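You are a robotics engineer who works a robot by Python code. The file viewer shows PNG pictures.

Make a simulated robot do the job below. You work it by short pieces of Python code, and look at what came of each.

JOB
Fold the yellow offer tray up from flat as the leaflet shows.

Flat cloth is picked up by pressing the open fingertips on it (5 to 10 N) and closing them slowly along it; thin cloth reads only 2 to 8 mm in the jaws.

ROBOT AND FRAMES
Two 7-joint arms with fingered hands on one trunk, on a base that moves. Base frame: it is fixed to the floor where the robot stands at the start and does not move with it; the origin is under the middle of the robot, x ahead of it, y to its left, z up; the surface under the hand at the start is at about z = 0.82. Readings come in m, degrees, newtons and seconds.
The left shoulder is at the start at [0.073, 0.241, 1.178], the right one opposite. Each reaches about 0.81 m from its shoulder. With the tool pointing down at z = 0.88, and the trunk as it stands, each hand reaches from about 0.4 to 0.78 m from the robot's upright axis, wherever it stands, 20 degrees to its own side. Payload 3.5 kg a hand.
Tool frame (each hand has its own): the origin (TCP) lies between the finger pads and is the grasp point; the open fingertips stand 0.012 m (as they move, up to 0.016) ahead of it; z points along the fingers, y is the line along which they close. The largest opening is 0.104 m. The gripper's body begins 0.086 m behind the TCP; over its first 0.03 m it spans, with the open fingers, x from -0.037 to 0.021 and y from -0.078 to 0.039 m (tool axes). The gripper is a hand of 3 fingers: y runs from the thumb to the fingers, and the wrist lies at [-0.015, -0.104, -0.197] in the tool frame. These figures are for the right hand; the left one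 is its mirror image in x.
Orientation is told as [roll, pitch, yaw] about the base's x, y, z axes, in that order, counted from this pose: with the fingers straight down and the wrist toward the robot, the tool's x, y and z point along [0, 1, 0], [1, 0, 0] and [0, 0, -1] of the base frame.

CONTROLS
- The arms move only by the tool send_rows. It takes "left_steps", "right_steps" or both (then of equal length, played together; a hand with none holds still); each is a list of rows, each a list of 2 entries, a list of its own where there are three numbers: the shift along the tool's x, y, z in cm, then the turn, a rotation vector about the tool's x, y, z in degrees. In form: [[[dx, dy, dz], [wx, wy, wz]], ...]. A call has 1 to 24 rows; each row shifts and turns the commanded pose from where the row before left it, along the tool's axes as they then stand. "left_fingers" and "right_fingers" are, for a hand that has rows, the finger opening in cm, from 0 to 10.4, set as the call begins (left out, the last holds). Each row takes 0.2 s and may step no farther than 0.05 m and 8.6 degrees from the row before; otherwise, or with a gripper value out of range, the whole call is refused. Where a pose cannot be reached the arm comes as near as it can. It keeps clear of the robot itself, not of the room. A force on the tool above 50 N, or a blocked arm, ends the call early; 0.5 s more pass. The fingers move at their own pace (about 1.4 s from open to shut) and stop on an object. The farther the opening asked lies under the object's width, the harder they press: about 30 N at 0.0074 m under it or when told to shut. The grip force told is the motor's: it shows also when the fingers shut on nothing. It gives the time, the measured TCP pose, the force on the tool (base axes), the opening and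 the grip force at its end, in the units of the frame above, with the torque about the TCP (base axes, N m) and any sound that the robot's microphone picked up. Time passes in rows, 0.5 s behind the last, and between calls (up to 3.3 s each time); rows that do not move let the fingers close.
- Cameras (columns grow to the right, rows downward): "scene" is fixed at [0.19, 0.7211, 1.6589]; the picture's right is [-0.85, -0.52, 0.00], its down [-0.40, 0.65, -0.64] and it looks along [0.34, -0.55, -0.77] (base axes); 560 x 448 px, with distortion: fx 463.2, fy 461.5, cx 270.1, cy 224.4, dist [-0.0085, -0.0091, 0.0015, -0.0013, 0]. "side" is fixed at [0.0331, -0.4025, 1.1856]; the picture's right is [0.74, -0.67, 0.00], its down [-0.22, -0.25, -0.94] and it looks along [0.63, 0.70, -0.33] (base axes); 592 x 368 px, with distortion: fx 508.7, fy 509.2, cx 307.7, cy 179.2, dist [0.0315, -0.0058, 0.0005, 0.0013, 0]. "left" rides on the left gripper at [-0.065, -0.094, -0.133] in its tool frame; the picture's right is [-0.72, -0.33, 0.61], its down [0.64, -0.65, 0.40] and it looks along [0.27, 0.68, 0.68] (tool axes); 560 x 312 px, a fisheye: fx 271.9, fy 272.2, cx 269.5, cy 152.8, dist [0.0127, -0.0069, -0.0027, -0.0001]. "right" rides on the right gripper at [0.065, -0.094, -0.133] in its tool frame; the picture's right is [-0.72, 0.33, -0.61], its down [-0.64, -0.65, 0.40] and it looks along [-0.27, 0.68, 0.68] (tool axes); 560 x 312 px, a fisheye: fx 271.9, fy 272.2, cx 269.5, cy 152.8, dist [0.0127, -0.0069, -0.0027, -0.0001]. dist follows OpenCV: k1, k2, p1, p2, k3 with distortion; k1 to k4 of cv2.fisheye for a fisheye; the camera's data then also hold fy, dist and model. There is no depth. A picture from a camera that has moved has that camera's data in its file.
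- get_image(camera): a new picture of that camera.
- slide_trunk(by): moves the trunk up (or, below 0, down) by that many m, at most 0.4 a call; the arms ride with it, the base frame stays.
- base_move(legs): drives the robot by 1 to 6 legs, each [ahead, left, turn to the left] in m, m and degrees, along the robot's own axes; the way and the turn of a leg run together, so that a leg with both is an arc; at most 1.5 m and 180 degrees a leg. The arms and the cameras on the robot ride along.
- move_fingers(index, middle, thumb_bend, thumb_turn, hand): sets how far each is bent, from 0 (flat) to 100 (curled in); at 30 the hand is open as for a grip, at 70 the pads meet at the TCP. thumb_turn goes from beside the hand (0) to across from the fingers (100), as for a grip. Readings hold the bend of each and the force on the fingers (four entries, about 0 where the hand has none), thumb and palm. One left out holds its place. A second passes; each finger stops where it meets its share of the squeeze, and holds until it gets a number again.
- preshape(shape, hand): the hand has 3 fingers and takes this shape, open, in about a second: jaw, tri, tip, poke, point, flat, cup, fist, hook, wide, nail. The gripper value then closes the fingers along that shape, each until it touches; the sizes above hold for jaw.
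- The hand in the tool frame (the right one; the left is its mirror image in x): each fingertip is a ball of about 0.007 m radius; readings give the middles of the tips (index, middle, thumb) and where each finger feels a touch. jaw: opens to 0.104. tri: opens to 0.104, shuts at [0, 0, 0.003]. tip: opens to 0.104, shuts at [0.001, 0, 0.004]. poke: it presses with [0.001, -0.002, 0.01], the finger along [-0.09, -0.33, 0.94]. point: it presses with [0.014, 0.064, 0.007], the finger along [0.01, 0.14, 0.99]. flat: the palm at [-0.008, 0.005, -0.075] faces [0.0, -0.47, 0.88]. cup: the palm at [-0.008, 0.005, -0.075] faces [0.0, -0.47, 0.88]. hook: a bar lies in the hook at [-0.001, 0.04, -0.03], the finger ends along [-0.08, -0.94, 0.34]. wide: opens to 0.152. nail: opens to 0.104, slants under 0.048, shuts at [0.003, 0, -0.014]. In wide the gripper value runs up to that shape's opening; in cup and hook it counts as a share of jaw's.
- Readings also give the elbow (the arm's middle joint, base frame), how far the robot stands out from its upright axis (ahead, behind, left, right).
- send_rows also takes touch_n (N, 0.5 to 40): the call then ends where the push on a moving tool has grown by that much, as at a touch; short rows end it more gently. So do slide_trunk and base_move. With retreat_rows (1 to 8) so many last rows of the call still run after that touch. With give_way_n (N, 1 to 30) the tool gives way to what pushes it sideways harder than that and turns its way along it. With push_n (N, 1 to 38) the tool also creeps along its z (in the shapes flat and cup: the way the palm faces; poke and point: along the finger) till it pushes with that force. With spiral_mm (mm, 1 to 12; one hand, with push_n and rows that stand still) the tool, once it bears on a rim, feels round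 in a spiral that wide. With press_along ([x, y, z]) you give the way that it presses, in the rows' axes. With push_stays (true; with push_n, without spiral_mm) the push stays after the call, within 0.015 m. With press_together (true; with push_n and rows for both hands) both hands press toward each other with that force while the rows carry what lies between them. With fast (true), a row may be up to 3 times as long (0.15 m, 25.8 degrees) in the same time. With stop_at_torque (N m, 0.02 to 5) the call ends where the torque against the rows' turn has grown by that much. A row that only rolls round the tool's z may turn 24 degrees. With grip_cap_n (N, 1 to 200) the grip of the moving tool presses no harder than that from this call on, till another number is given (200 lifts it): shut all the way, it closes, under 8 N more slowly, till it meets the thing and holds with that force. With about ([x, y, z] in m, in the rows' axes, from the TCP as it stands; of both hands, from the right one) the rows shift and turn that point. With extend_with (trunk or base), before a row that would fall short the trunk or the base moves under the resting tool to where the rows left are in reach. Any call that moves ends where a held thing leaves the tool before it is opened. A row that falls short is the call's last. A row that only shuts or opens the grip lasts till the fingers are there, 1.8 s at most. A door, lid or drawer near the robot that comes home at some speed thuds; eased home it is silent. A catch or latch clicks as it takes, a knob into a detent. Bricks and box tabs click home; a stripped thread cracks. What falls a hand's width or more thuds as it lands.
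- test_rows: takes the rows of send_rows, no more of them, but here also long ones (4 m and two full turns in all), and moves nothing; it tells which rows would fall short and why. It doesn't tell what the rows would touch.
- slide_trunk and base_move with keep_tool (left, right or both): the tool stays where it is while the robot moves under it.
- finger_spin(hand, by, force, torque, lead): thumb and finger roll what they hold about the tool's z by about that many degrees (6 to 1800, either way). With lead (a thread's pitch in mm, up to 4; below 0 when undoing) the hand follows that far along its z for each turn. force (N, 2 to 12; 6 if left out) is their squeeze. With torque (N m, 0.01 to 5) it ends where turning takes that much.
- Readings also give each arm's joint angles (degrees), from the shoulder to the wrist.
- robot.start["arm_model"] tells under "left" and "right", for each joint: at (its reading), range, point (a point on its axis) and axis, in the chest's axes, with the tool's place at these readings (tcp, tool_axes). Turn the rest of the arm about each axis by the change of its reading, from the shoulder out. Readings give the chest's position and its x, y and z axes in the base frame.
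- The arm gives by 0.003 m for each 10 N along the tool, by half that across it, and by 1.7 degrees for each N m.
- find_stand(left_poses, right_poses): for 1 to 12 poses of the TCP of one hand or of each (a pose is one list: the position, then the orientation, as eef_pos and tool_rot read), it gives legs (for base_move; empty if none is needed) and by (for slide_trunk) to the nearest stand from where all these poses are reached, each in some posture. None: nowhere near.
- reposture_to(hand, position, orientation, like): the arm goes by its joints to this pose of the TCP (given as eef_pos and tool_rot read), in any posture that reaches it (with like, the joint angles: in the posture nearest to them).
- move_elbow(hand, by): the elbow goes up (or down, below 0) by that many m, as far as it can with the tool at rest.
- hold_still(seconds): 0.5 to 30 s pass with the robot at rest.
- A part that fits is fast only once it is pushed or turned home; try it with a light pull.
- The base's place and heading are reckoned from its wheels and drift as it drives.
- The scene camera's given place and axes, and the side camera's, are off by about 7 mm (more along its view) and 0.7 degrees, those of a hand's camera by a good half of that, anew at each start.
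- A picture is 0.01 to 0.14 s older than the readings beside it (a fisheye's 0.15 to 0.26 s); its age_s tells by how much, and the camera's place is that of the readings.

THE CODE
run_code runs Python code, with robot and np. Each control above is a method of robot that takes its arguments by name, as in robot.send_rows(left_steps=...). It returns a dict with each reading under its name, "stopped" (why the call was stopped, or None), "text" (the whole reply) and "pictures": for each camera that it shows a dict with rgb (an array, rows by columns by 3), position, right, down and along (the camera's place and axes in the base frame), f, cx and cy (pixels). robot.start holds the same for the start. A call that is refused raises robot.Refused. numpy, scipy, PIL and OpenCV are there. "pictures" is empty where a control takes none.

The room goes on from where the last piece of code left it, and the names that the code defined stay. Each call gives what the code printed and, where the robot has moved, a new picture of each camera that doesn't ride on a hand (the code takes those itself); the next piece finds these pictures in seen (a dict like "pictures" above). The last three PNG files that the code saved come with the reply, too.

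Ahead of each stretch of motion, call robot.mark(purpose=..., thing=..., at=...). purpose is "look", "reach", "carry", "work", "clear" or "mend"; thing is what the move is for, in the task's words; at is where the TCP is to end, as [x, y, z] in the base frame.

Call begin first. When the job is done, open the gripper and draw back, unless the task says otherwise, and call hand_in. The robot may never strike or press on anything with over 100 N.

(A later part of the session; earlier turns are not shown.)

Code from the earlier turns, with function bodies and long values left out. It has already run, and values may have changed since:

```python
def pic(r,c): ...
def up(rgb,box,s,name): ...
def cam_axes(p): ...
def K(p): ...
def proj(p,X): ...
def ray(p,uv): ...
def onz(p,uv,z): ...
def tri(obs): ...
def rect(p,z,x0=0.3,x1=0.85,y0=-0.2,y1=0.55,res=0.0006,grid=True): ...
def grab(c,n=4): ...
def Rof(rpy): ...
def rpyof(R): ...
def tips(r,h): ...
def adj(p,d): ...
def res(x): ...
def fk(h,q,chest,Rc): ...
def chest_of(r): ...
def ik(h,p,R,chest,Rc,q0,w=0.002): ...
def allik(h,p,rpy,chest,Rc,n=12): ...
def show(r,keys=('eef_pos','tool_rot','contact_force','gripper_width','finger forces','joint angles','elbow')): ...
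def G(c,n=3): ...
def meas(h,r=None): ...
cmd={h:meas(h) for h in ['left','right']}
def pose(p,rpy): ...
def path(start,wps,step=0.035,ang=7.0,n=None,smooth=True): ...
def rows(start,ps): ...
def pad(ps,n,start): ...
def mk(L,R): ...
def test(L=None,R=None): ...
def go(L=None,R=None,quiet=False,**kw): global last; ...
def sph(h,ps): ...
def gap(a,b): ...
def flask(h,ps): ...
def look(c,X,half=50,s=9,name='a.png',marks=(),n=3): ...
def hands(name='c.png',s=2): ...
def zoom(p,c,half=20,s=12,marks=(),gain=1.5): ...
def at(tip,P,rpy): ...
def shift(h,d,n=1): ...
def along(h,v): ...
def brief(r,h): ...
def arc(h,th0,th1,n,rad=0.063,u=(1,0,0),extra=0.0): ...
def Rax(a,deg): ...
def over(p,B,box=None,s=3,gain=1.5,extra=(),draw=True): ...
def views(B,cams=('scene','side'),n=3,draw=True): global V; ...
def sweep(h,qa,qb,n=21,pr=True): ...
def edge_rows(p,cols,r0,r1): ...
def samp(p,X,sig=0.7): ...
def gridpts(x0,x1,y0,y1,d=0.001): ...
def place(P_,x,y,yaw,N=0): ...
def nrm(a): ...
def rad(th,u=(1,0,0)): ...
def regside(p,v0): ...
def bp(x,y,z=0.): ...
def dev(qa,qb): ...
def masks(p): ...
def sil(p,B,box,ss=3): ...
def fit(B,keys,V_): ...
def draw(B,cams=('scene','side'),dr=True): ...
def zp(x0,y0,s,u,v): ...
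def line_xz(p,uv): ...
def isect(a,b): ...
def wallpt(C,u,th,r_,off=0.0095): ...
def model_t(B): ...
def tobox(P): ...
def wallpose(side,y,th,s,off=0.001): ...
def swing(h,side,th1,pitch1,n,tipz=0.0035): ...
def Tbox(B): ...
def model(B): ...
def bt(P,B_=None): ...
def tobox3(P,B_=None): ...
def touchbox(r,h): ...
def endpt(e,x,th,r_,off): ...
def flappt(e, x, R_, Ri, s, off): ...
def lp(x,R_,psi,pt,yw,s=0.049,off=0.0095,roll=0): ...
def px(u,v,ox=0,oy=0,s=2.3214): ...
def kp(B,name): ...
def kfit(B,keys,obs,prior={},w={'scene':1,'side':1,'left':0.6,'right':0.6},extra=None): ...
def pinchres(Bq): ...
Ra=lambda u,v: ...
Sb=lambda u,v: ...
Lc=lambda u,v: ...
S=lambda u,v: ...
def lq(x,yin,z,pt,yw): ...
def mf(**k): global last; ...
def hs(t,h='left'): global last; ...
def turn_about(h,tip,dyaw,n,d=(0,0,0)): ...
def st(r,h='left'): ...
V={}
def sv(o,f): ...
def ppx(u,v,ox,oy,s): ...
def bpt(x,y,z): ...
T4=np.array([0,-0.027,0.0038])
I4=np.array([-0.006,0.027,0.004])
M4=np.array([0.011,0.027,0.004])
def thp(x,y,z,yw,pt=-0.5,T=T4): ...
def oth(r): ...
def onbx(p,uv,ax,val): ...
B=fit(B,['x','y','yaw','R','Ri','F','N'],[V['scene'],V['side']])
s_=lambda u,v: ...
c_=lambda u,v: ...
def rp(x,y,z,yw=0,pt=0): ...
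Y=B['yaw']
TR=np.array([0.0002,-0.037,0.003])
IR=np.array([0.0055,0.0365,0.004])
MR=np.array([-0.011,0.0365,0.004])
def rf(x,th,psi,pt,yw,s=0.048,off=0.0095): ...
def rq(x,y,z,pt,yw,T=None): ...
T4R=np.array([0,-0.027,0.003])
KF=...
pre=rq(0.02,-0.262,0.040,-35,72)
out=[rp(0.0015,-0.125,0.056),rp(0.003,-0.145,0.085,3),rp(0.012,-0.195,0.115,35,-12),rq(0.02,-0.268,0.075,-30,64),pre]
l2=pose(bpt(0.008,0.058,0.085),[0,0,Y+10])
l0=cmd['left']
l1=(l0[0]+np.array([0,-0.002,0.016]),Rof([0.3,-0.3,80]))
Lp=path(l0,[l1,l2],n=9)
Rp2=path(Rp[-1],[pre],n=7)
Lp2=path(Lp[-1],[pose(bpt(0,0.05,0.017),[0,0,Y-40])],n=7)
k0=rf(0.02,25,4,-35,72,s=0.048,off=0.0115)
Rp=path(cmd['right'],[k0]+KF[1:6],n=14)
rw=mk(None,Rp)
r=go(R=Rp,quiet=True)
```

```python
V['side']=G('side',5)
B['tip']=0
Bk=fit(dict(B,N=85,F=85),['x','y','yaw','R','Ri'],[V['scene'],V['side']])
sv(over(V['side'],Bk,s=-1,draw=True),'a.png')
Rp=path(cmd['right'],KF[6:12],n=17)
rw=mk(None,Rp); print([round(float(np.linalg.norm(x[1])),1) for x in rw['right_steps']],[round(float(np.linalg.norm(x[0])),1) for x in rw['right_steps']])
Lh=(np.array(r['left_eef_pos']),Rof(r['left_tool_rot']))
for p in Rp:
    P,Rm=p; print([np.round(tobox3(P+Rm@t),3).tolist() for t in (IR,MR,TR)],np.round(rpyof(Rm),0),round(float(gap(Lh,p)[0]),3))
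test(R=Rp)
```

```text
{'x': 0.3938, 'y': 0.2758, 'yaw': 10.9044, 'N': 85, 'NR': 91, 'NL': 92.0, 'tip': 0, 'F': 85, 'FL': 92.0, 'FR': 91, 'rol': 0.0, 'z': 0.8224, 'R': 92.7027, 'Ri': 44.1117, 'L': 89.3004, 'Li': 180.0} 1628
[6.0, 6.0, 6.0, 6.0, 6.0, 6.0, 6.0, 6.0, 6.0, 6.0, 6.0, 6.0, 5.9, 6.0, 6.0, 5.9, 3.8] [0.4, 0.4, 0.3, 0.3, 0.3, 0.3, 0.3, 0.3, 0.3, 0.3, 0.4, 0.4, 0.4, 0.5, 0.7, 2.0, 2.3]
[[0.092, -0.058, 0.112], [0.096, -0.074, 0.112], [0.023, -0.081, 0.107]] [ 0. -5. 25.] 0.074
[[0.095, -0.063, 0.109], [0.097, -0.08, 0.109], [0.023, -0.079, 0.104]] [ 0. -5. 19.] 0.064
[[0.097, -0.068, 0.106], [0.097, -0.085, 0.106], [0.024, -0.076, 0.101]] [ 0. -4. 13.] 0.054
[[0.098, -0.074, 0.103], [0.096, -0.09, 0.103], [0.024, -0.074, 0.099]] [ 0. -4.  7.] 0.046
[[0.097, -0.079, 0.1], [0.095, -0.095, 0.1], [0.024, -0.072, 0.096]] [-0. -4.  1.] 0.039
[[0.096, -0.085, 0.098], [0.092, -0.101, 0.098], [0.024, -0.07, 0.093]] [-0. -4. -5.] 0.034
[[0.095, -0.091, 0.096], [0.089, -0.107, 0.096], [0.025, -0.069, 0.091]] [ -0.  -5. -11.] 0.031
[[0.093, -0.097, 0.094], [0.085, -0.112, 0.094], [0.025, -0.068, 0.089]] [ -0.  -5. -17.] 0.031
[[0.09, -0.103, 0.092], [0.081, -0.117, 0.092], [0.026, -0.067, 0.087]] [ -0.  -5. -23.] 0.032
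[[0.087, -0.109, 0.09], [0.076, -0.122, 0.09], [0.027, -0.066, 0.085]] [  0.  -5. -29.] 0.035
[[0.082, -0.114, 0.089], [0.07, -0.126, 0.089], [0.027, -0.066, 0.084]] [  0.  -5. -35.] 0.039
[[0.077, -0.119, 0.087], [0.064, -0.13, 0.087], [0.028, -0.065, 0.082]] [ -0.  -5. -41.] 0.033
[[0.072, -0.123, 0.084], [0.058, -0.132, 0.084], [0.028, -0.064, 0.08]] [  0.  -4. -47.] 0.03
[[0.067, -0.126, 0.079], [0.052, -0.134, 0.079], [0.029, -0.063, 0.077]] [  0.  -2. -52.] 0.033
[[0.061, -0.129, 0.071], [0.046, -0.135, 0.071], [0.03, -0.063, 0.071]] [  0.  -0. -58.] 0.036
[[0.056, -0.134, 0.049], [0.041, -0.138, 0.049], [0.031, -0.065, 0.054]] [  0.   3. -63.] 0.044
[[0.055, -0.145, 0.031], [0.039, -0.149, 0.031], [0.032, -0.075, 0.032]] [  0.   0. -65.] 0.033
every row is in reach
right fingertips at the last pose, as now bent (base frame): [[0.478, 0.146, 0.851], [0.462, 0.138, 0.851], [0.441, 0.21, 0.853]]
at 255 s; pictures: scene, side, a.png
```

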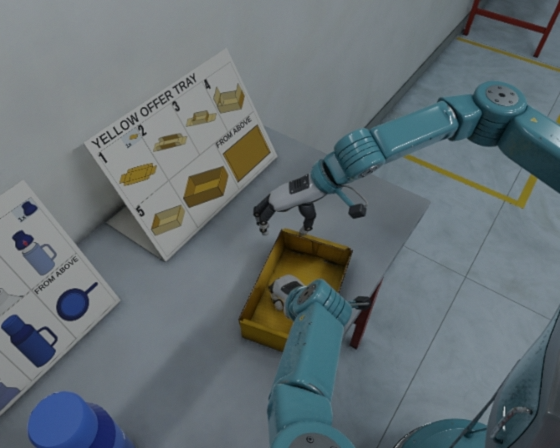

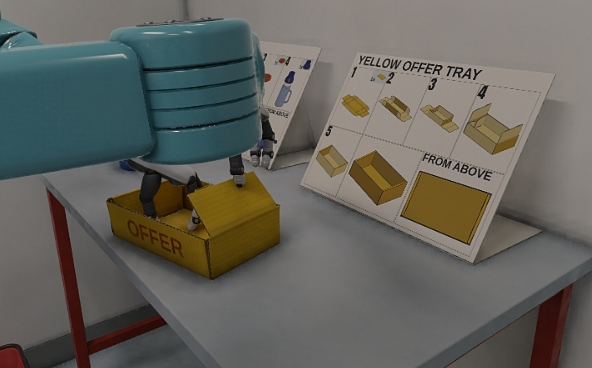

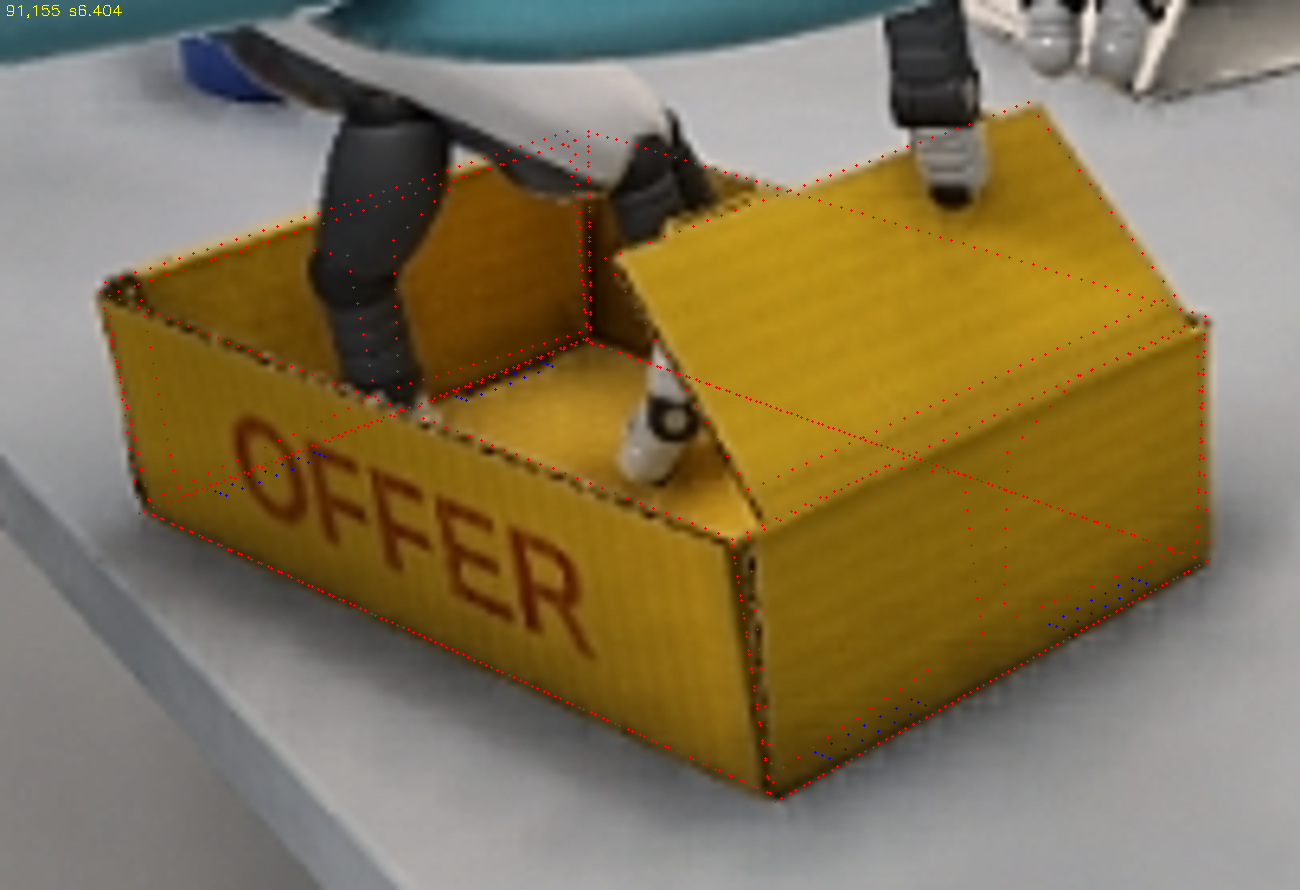

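```python
B.update(dict(x=0.394,y=0.277,yaw=10.9,N=85,F=85,R=91,Ri=45)); Y=B['yaw']
TR=np.array([0.0002,-0.040,0.003]); IR=np.array([0.0055,0.0395,0.004]); MR=np.array([-0.011,0.0395,0.004])
KF2=[rf(0.023,90,66,-4,-5),rf(0.024,90,80,-5,-32),rf(0.026,90,88,-5,-55),rf(0.027,90,100,0,-70),rf(0.028,90,114,3,-74),rf(0.028,90,128,3,-76),rf(0.028,90,142,1,-77)]
Rp=path(cmd['right'],KF2[:4],n=14)+path(KF2[3],KF2[4:],n=5)
rw=mk(None,Rp); print([round(float(np.linalg.norm(x[1])),1) for x in rw['right_steps']],[round(float(np.linalg.norm(x[0])),1) for x in rw['right_steps']])
for p in Rp[9:]:
    P,Rm=p; print([np.round(tobox3(P+Rm@t),3).tolist() for t in (IR,MR,TR)],round(float(gap(Lh,p)[0]),3))
robot.mark(purpose='work',thing='right inner flap of the offer tray',at=[float(v) for v in Rp[-1][0]])
r=go(R=Rp,quiet=True,right_fingers=6.6); st(r,'right'); st(r); oth(r)
B['Ri']=142
views(B,('right','side','scene'),n=3,draw=True)
```

```text
[6.5, 6.5, 6.5, 6.5, 6.5, 6.5, 6.5, 6.5, 6.5, 6.5, 6.5, 6.4, 6.5, 6.5, 2.0, 2.0, 1.7, 1.5, 1.9] [0.5, 0.4, 0.4, 0.4, 0.4, 0.4, 0.4, 0.4, 0.4, 0.4, 0.4, 0.5, 0.7, 0.8, 0.5, 0.6, 0.8, 1.0, 1.0]
[[0.085, -0.118, 0.09], [0.073, -0.13, 0.09], [0.025, -0.066, 0.084]] 0.04
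[[0.079, -0.124, 0.088], [0.066, -0.134, 0.088], [0.026, -0.065, 0.082]] 0.037
[[0.073, -0.129, 0.084], [0.059, -0.138, 0.084], [0.026, -0.064, 0.079]] 0.035
[[0.066, -0.133, 0.077], [0.052, -0.14, 0.077], [0.027, -0.064, 0.075]] 0.037
[[0.059, -0.136, 0.068], [0.044, -0.141, 0.068], [0.027, -0.063, 0.069]] 0.041
[[0.058, -0.136, 0.063], [0.042, -0.142, 0.063], [0.027, -0.063, 0.066]] 0.043
[[0.056, -0.138, 0.056], [0.04, -0.142, 0.056], [0.028, -0.063, 0.06]] 0.046
[[0.054, -0.139, 0.048], [0.038, -0.144, 0.048], [0.028, -0.064, 0.053]] 0.047
[[0.052, -0.144, 0.038], [0.036, -0.148, 0.038], [0.028, -0.068, 0.043]] 0.047
[[0.051, -0.15, 0.032], [0.035, -0.153, 0.032], [0.028, -0.073, 0.034]] 0.04
t 259.0 stopped None sound []
right pos [0.4499 0.1714 0.8603] rot [0.0, 1.5, -66.2] F [-0.3, 1.1, 2.9] bend [45.0, 45.0, 44.0, 98.0] ff [0.0, 0.0, 0.0, 0.0, 2.1, 0.1]
 tips box [[0.0492, -0.1525, 0.0329], [0.0327, -0.1547, 0.0329], [0.0265, -0.072, 0.0354]]
t 259.0 stopped None sound []
left pos [0.3846 0.3228 0.8347] rot [0.0, 0.4, -29.5] F [0.3, -0.4, 21.8] bend [54.0, 55.0, 53.0, 100.0] ff [18.0, 4.1, 0.1, 0.1, 0.1, 0.0]
 tips box [[0.0166, 0.0252, 0.0081], [0.0269, 0.0379, 0.0083], [-0.022, 0.0653, 0.0108]]
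['t: 259.0']
at 259 s; pictures: scene, side, a.png, b.png, c.png
```

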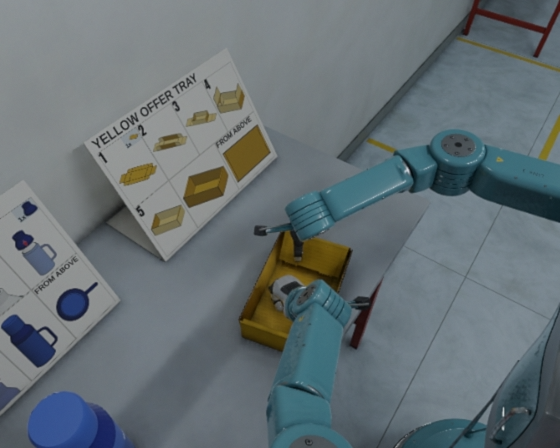

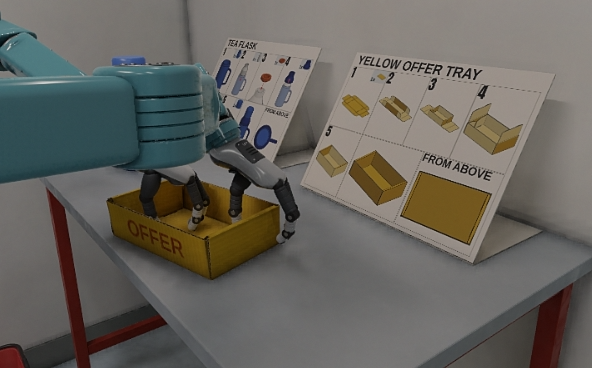

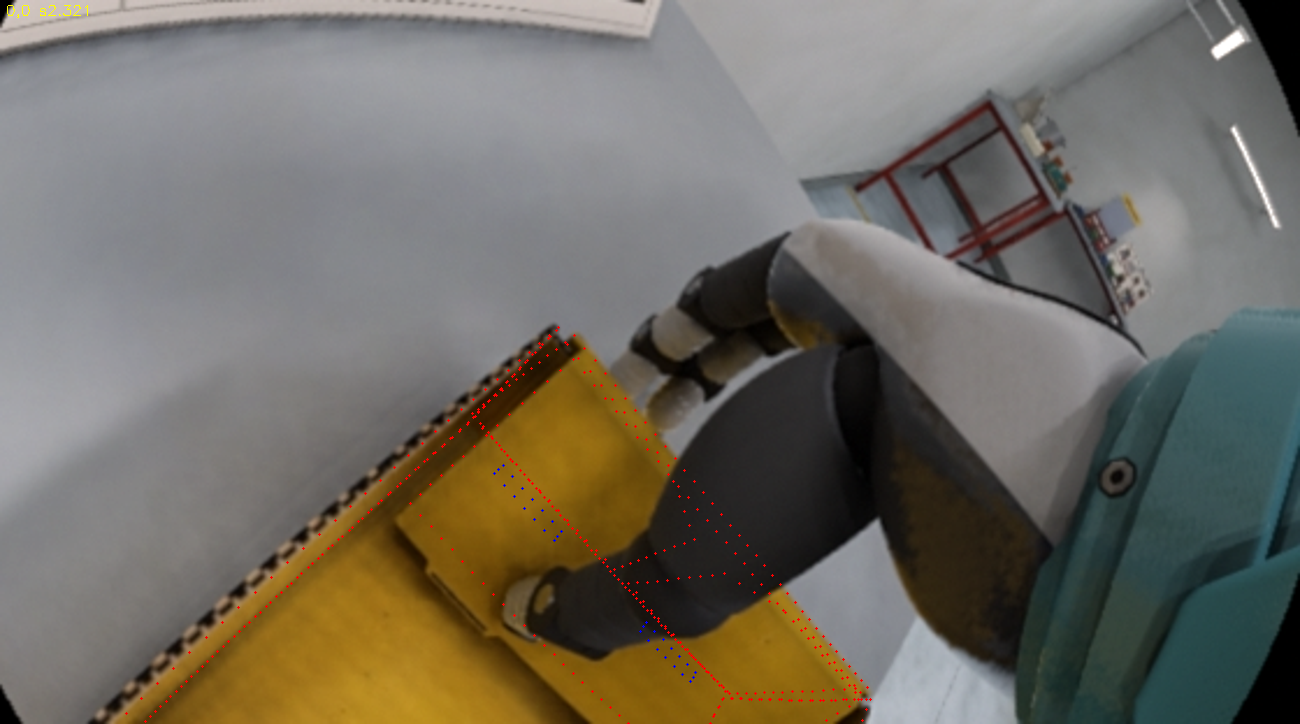

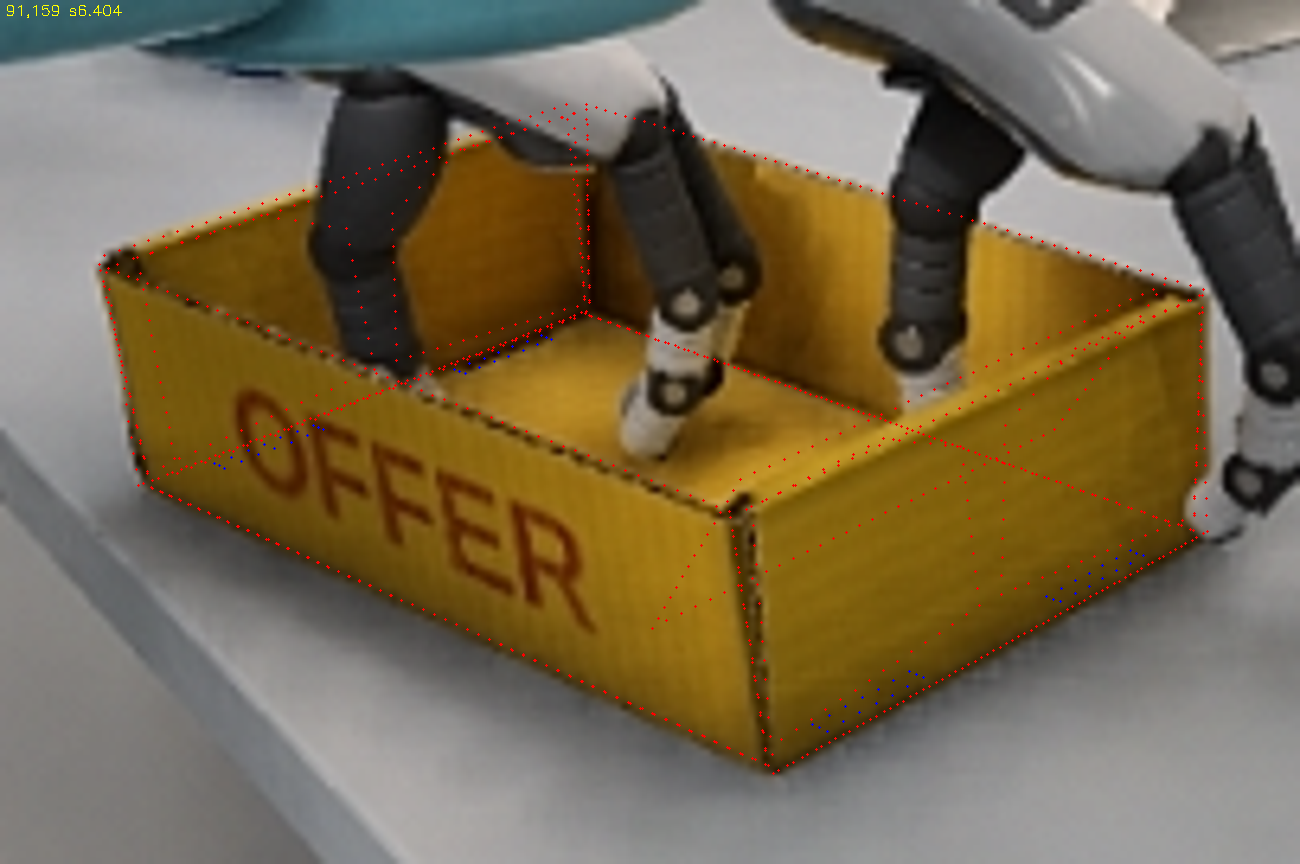

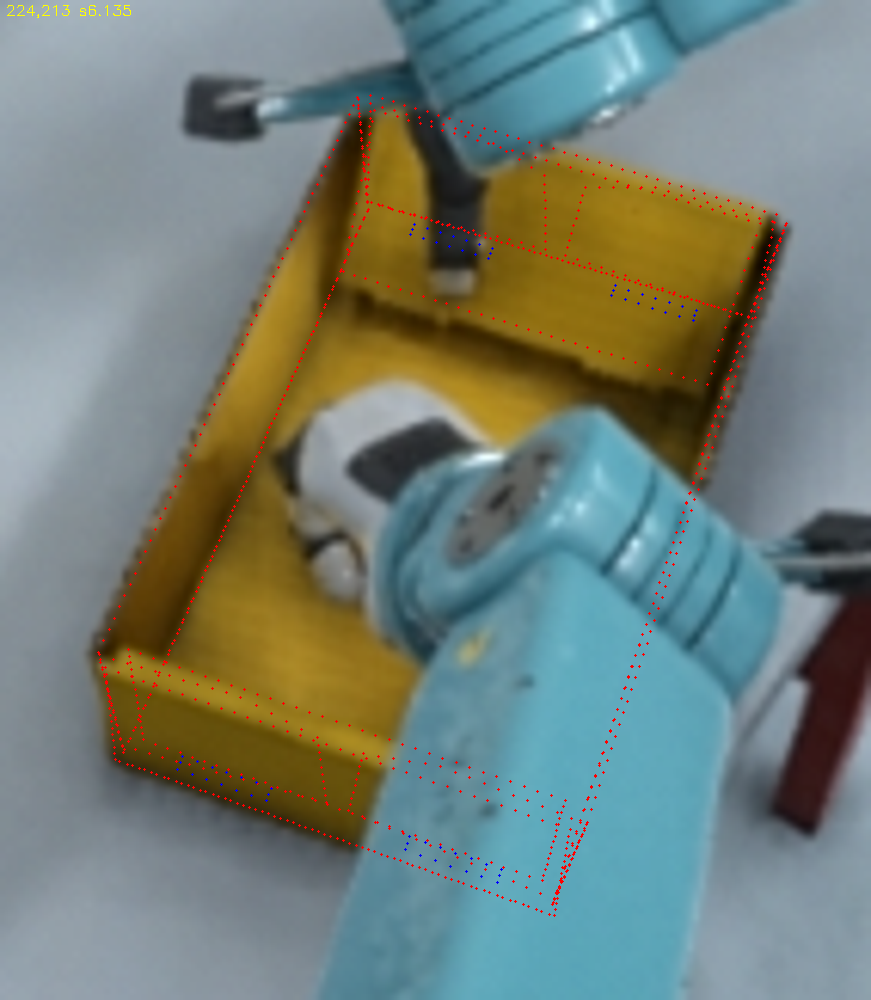

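```python
cmd['right']=(np.array(r['right_eef_pos'])+np.array([0,0,-0.001]),Rof(r['right_tool_rot']))
g=rq(0.028,-0.087,0.0235,0,-78,T4R); print(tobox3(g[0]),gap(Lh,g))
Rp=path(cmd['right'],[g],n=3)
robot.mark(purpose='work',thing='right inner flap of the offer tray',at=[float(v) for v in g[0]])
r=go(R=Rp,quiet=True,right_fingers=4.0); st(r,'right'); oth(r)
if not r['stopped'] and r['right_finger forces'][4]>0.5:
    r=go(R=[cmd['right']]*9,quiet=True,right_fingers=0); st(r,'right'); st(r); oth(r); print(r['right_gripper_width'],r['right_grasp_force'])
B['Ri']=180
views(B,('right','side','scene'),n=3,draw=False)
```

```text
[ 0.03361362 -0.11340999  0.0265    ] (np.float64(0.03), (1, 4))
t 260.1 stopped None sound []
right pos [0.4493 0.1729 0.8472] rot [-0.2, -0.2, -67.0] F [-0.4, 1.7, 0.6] bend [53.0, 52.0, 51.0, 100.0] ff [0.0, 0.0, 0.0, 0.0, 2.3, 0.0]
 tips box [[0.0464, -0.1392, 0.0215], [0.0302, -0.1448, 0.0224], [0.0274, -0.0834, 0.0219]]
['t: 260.1']
t 263.8 stopped None sound []
right pos [0.4493 0.1711 0.8474] rot [-0.2, -0.4, -67.1] F [-2.5, -0.2, 0.8] bend [70.0, 71.0, 66.0, 100.0] ff [15.5, 5.0, 0.1, 0.1, 21.0, 0.0]
 tips box [[0.0403, -0.122, 0.0223], [0.0253, -0.1226, 0.0227], [0.0328, -0.105, 0.0225]]
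t 263.8 stopped None sound []
left pos [0.3823 0.3224 0.8353] rot [0.0, 0.2, -29.4] F [1.3, 1.1, 24.7] bend [54.0, 54.0, 53.0, 100.0] ff [23.0, 0.8, 0.0, 0.0, 0.1, 0.0]
 tips box [[0.0135, 0.0254, 0.0093], [0.025, 0.0373, 0.0082], [-0.0244, 0.0653, 0.0113]]
['t: 263.8']
0.0091 22.7
at 264 s; pictures: scene, side, a.png, b.png, c.png
```

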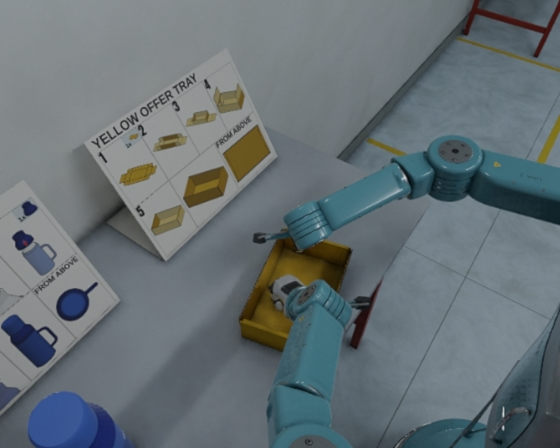

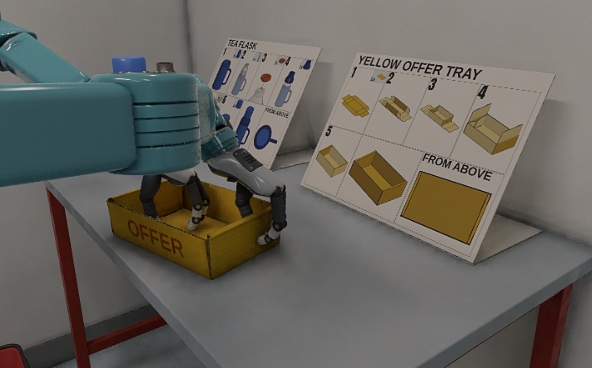

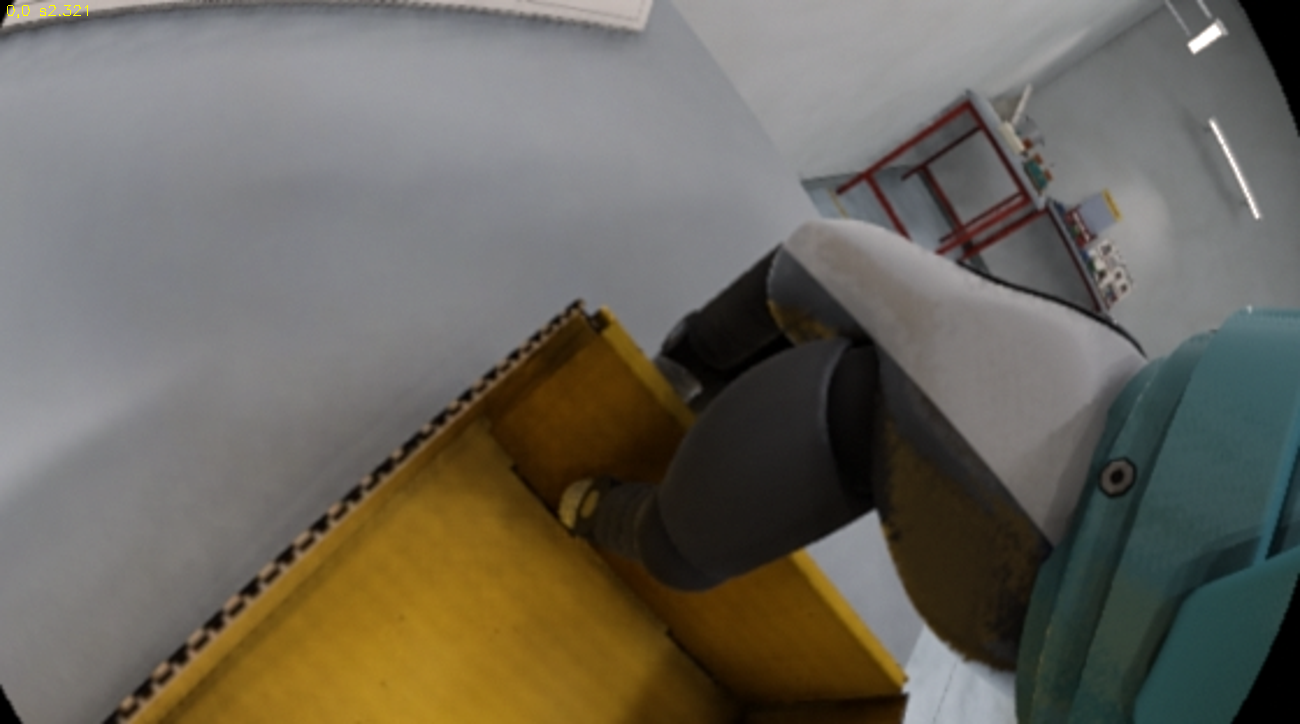

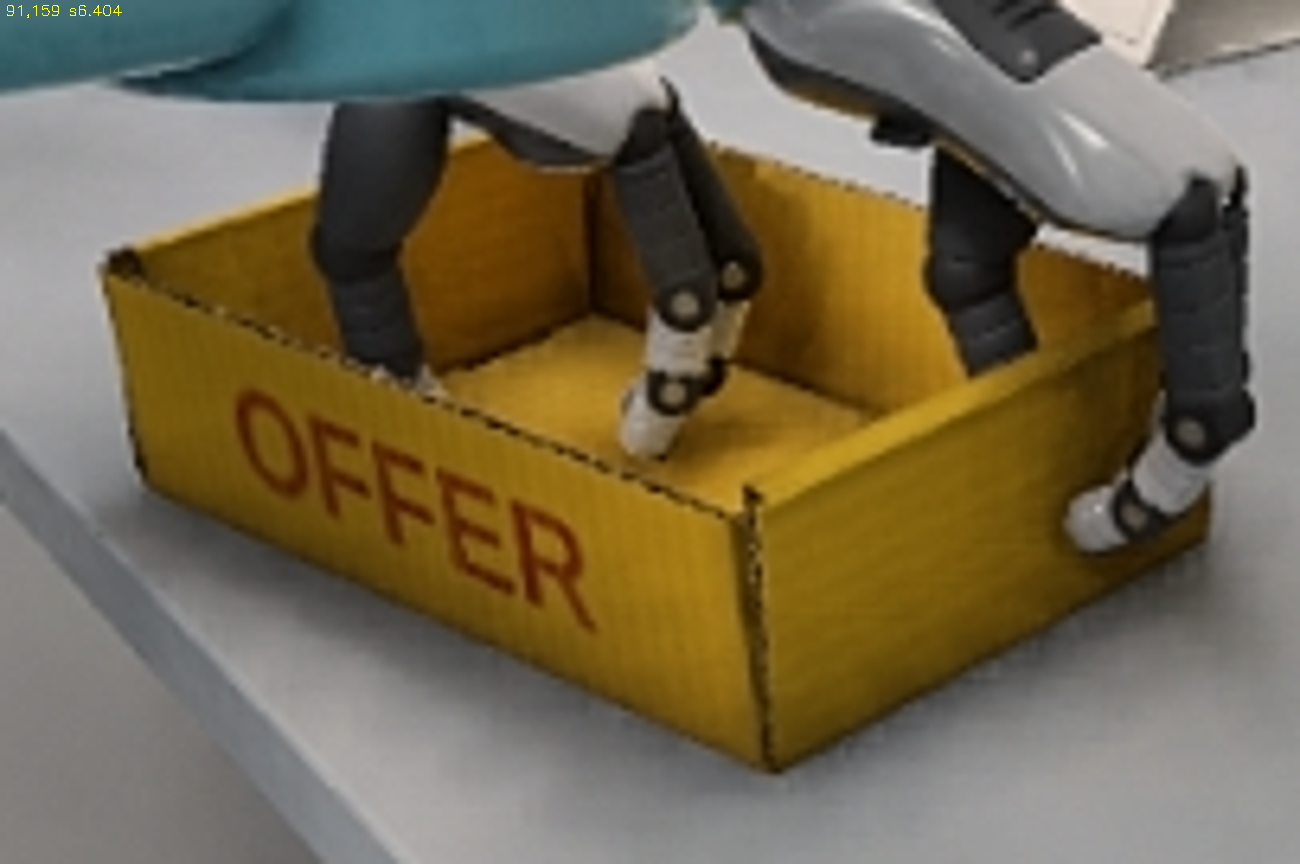

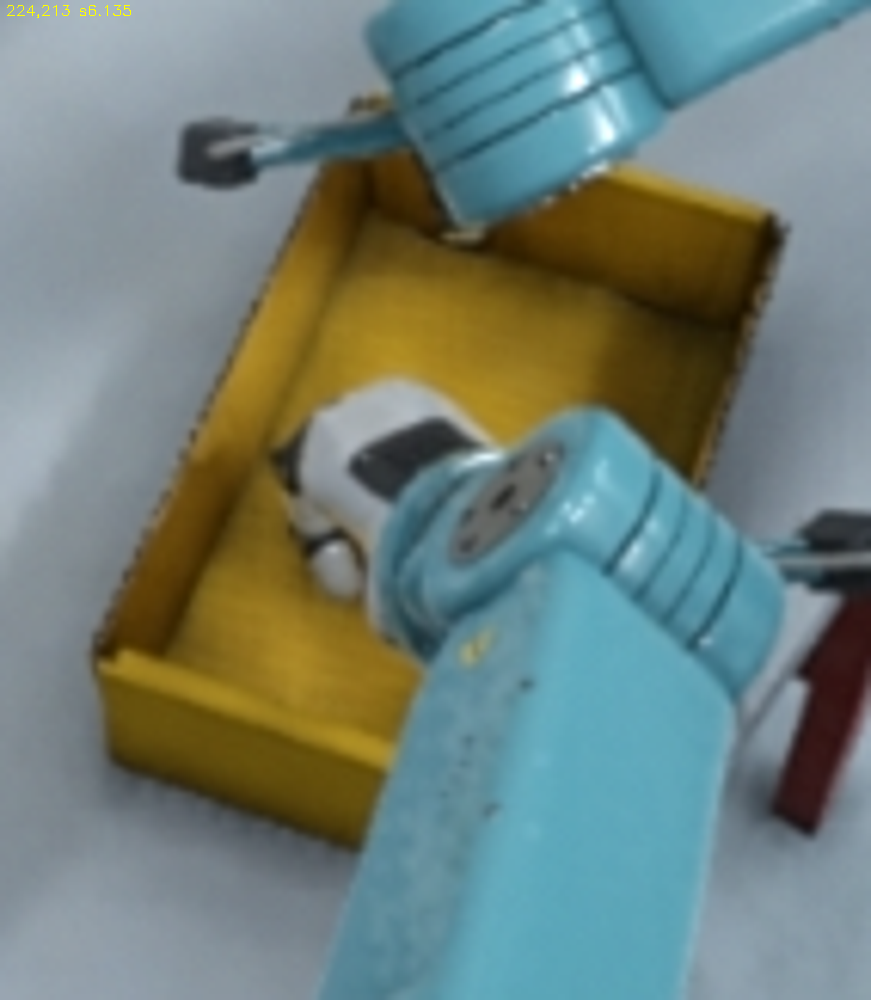

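```python
robot.mark(purpose='work',thing='right inner flap of the offer tray',at=[0.4493,0.1711,0.843])
Vr0=G('right',4); Vs0=G('side',6)
r=robot.send_rows(right_steps=[[[0,0,0],[0,0,0]]]*6,push_n=26); st(r,'right'); st(r); oth(r); print(r['right_gripper_width'],r['right_grasp_force'])
V['right']=G('right',6); V['side']=G('side',6)
a=over(Vs0,B,box=(185,205,245,260),s=10,gain=2,draw=False); b=over(V['side'],B,box=(185,205,245,260),s=10,gain=2,draw=False)
sv(np.hstack([a,b]),'a.png')
a=over(Vr0,B,box=(190,120,330,312),s=4.5,gain=2.5,draw=False); b=over(V['right'],B,box=(190,120,330,312),s=4.5,gain=2.5,draw=False)
sv(np.hstack([a,b]),'b.png')
```

```text
t 265.5 stopped None sound []
right pos [0.4479 0.1703 0.8451] rot [0.2, -0.6, -67.3] F [-10.3, -1.4, 25.8] bend [70.0, 71.0, 66.0, 100.0] ff [25.3, 7.4, 0.0, 0.0, 32.4, 0.0]
 tips box [[0.0419, -0.1228, 0.0209], [0.0235, -0.123, 0.0215], [0.0326, -0.105, 0.0207]]
t 265.5 stopped None sound []
left pos [0.382  0.3226 0.835 ] rot [0.2, 0.1, -29.4] F [3.4, 0.3, 22.5] bend [54.0, 54.0, 53.0, 100.0] ff [19.8, 3.4, 0.1, 0.1, 0.1, 0.0]
 tips box [[0.0133, 0.0256, 0.009], [0.0248, 0.0375, 0.008], [-0.0246, 0.0655, 0.011]]
['t: 265.5']
0.0082 30.5
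at 266 s; pictures: scene, side, a.png, b.png
```

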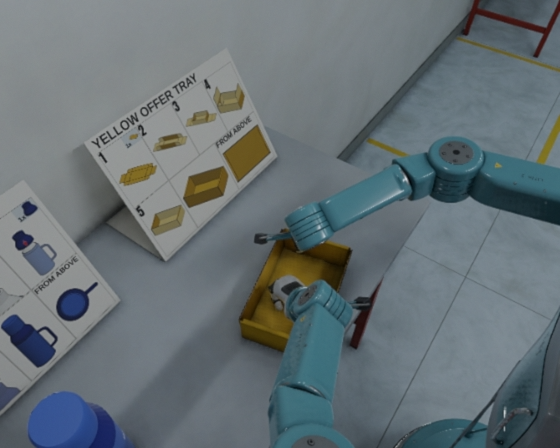

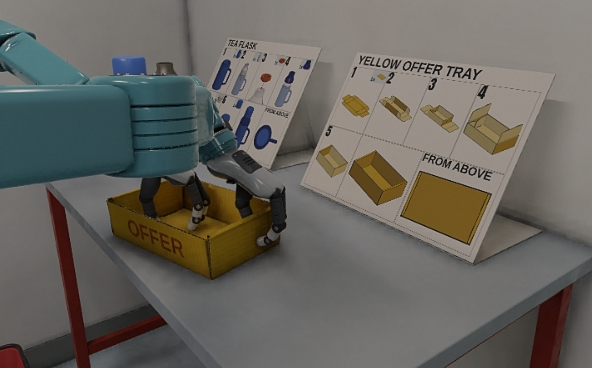

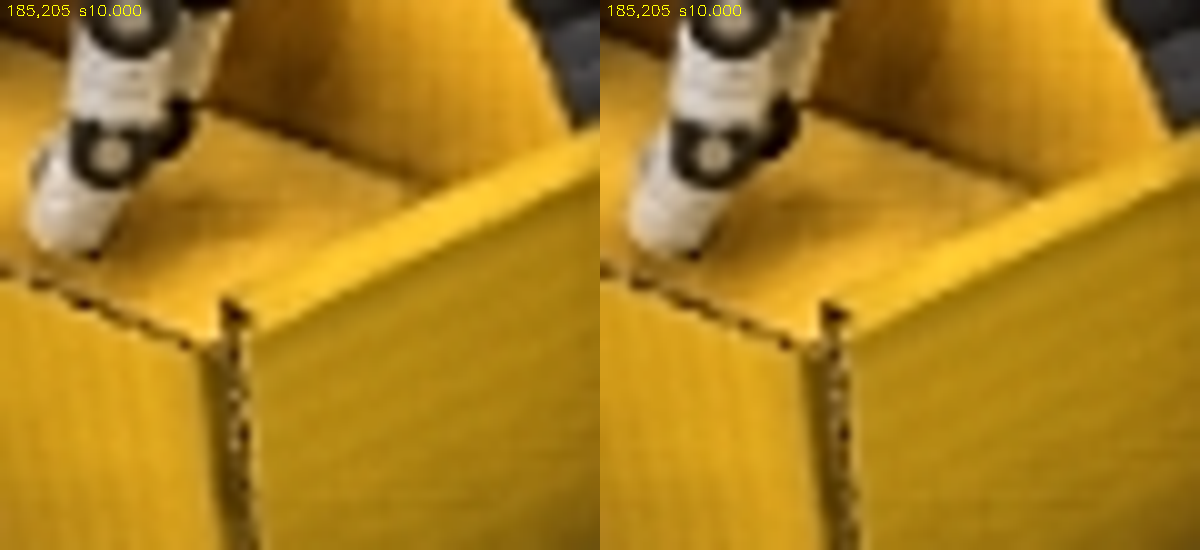

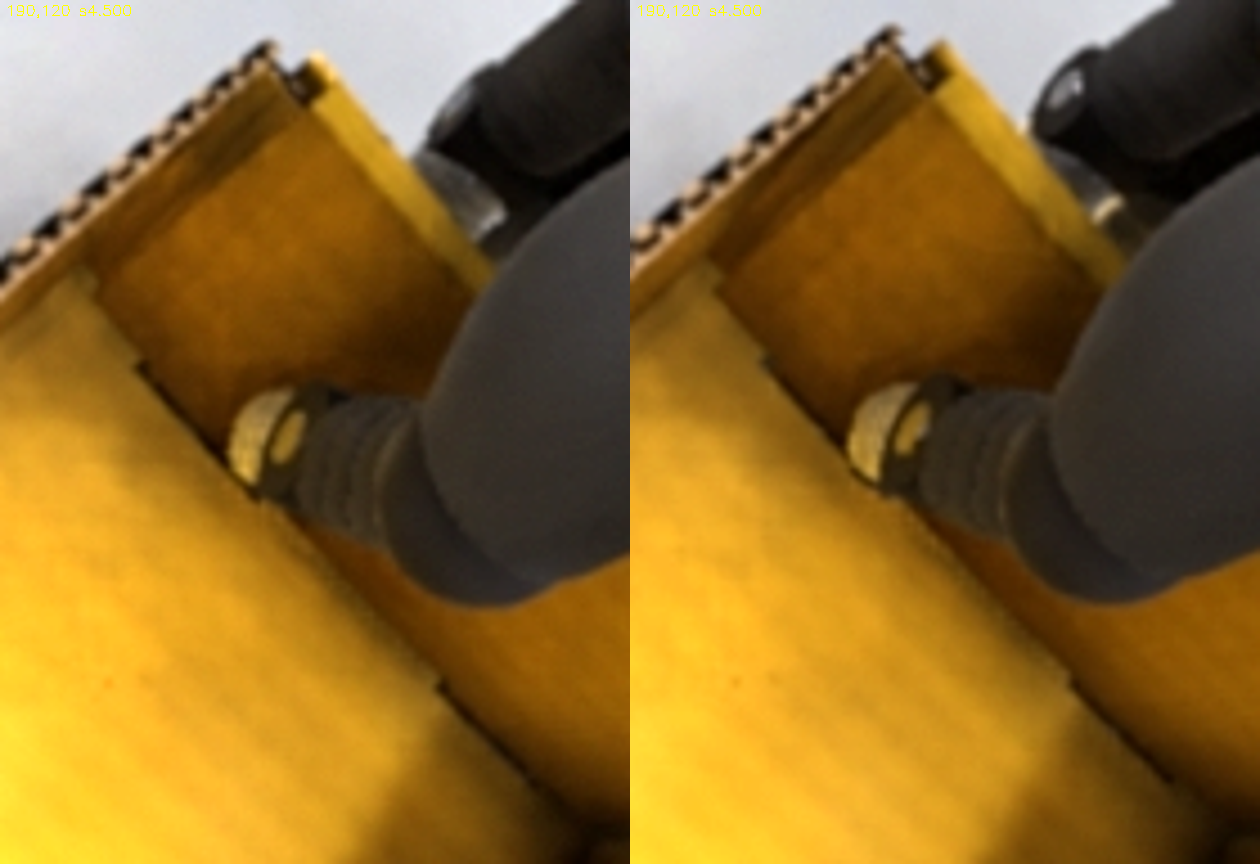

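```python
robot.mark(purpose='work',thing='right inner flap of the offer tray',at=[0.4493,0.1711,0.845])
r=robot.send_rows(right_steps=[[[0,0,-0.2],[0,0,0]]]*4,right_fingers=2.4); st(r,'right'); st(r); oth(r); print(r['right_gripper_width'],r['right_grasp_force'])
V['right']=G('right',6); V['side']=G('side',6)
sv(over(V['right'],B,box=(190,120,330,312),s=4.5,gain=2.5,draw=False),'b.png')
```

```text
t 267.6 stopped None sound []
right pos [0.4513 0.1713 0.8387] rot [-0.4, -0.3, -67.0] F [-0.3, -0.3, -0.5] bend [61.0, 62.0, 60.0, 100.0] ff [0.0, 0.1, 0.1, 0.1, 0.0, 0.0]
 tips box [[0.0464, -0.1318, 0.0119], [0.0299, -0.1361, 0.0135], [0.033, -0.0948, 0.0147]]
t 267.6 stopped None sound []
left pos [0.3828 0.3226 0.8349] rot [-0.2, 0.2, -29.4] F [1.0, 1.5, 24.1] bend [55.0, 55.0, 53.0, 100.0] ff [22.1, 2.4, 0.0, 0.0, 0.0, 0.1]
 tips box [[0.0141, 0.0255, 0.0089], [0.0254, 0.038, 0.008], [-0.0238, 0.0654, 0.0109]]
['t: 267.6']
0.0252 0.1
at 268 s; pictures: scene, side, b.png
```

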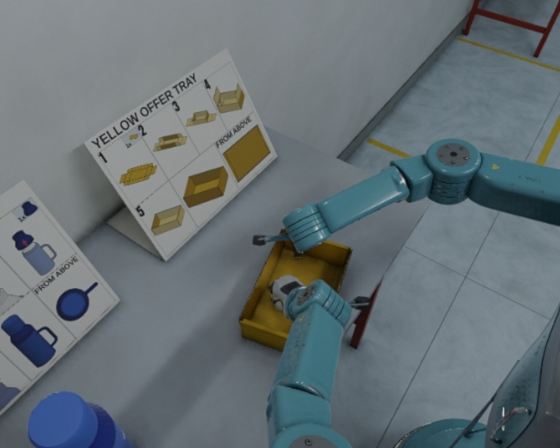

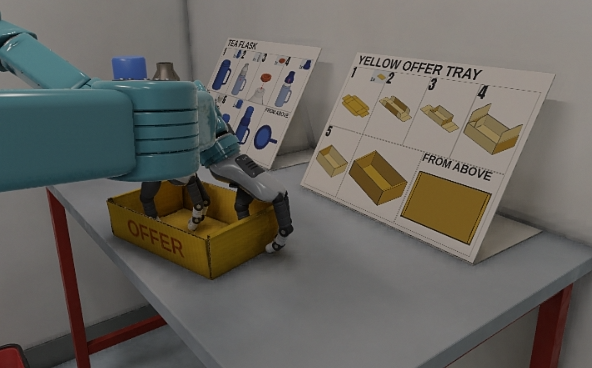

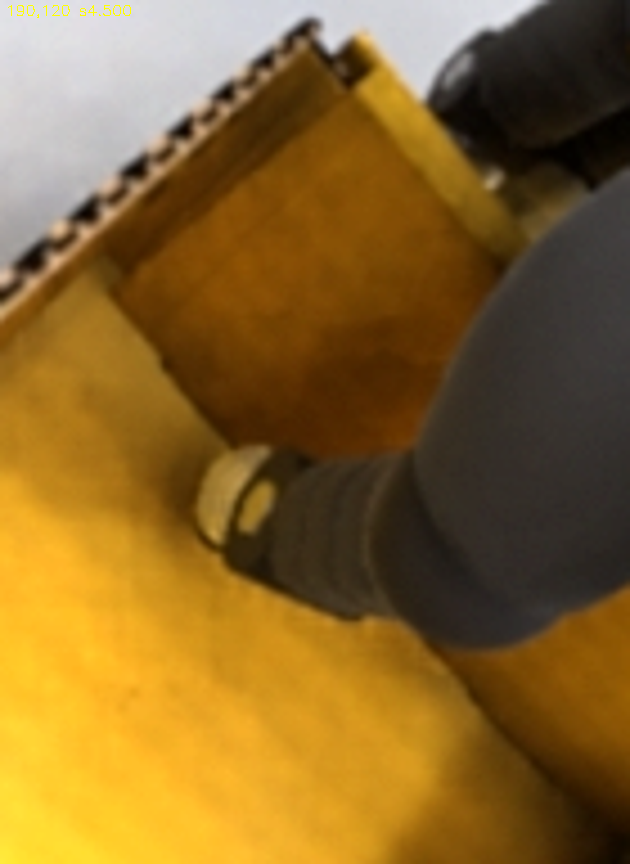

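```python
cmd['right']=(np.array(r['right_eef_pos']),Rof(r['right_tool_rot']))
w0=rp(0.033,-0.1135,0.058,-79); w1=rp(0.028,-0.1122,0.086,-81)
Rp=path(cmd['right'],[w0,w1],n=4)
robot.mark(purpose='reach',thing='top of the right end wall of the offer tray',at=[float(v) for v in w1[0]])
r=go(R=Rp,quiet=True); st(r,'right'); oth(r)
if not r['stopped']:
    p=tobox3(np.array(r['right_eef_pos'])); print(p)
    dy=-0.1122-p[1]; dy=float(np.clip(dy,-0.004,0.004))
    robot.mark(purpose='work',thing='top of the right end wall of the offer tray',at=[float(v) for v in bpt(0.028,-0.1122,0.073)])
    r=robot.send_rows(right_steps=[[[0,-dy*50,0.2],[0,0,0]]]*2+[[[0,0,0],[0,0,0]]]*7,right_fingers=0,push_n=20); st(r,'right'); st(r); oth(r); print(r.get('right_touch'))
views(B,('right','side','scene'),n=3,draw=False)
```

```text
t 268.9 stopped None sound []
right pos [0.442  0.1726 0.9075] rot [-0.1, 0.0, -70.1] F [0.3, 0.0, 0.4] bend [61.0, 62.0, 60.0, 100.0] ff [0.0, 0.0, 0.1, 0.0, 0.0, 0.0]
 tips box [[0.0366, -0.1293, 0.0806], [0.0199, -0.1326, 0.0821], [0.0252, -0.0916, 0.0836]]
['t: 268.9']
[ 0.02739245 -0.11159307  0.0851    ]
t 271.3 stopped None sound ['heard: click, click']
right pos [0.4423 0.1708 0.8952] rot [0.3, -0.1, -70.4] F [0.3, -1.7, 16.1] bend [70.0, 72.0, 72.0, 100.0] ff [0.0, 16.7, 0.1, 0.0, 0.0, 0.0]
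 tips box [[0.0338, -0.1144, 0.0691], [0.0166, -0.114, 0.0706], [0.0256, -0.1097, 0.0707]]
t 271.3 stopped None sound ['heard: click, click']
left pos [0.382  0.3227 0.8353] rot [0.0, 0.2, -29.5] F [1.9, -0.9, 23.1] bend [54.0, 54.0, 53.0, 100.0] ff [16.3, 6.7, 0.1, 0.0, 0.0, 0.0]
 tips box [[0.0133, 0.0257, 0.0093], [0.0249, 0.0375, 0.0087], [-0.0246, 0.0656, 0.0113]]
['t: 271.3', 'heard: click, click']
[None, [-0.0066, -0.0034, 0.0073], None]
at 271 s; pictures: scene, side, a.png, b.png, c.png
```

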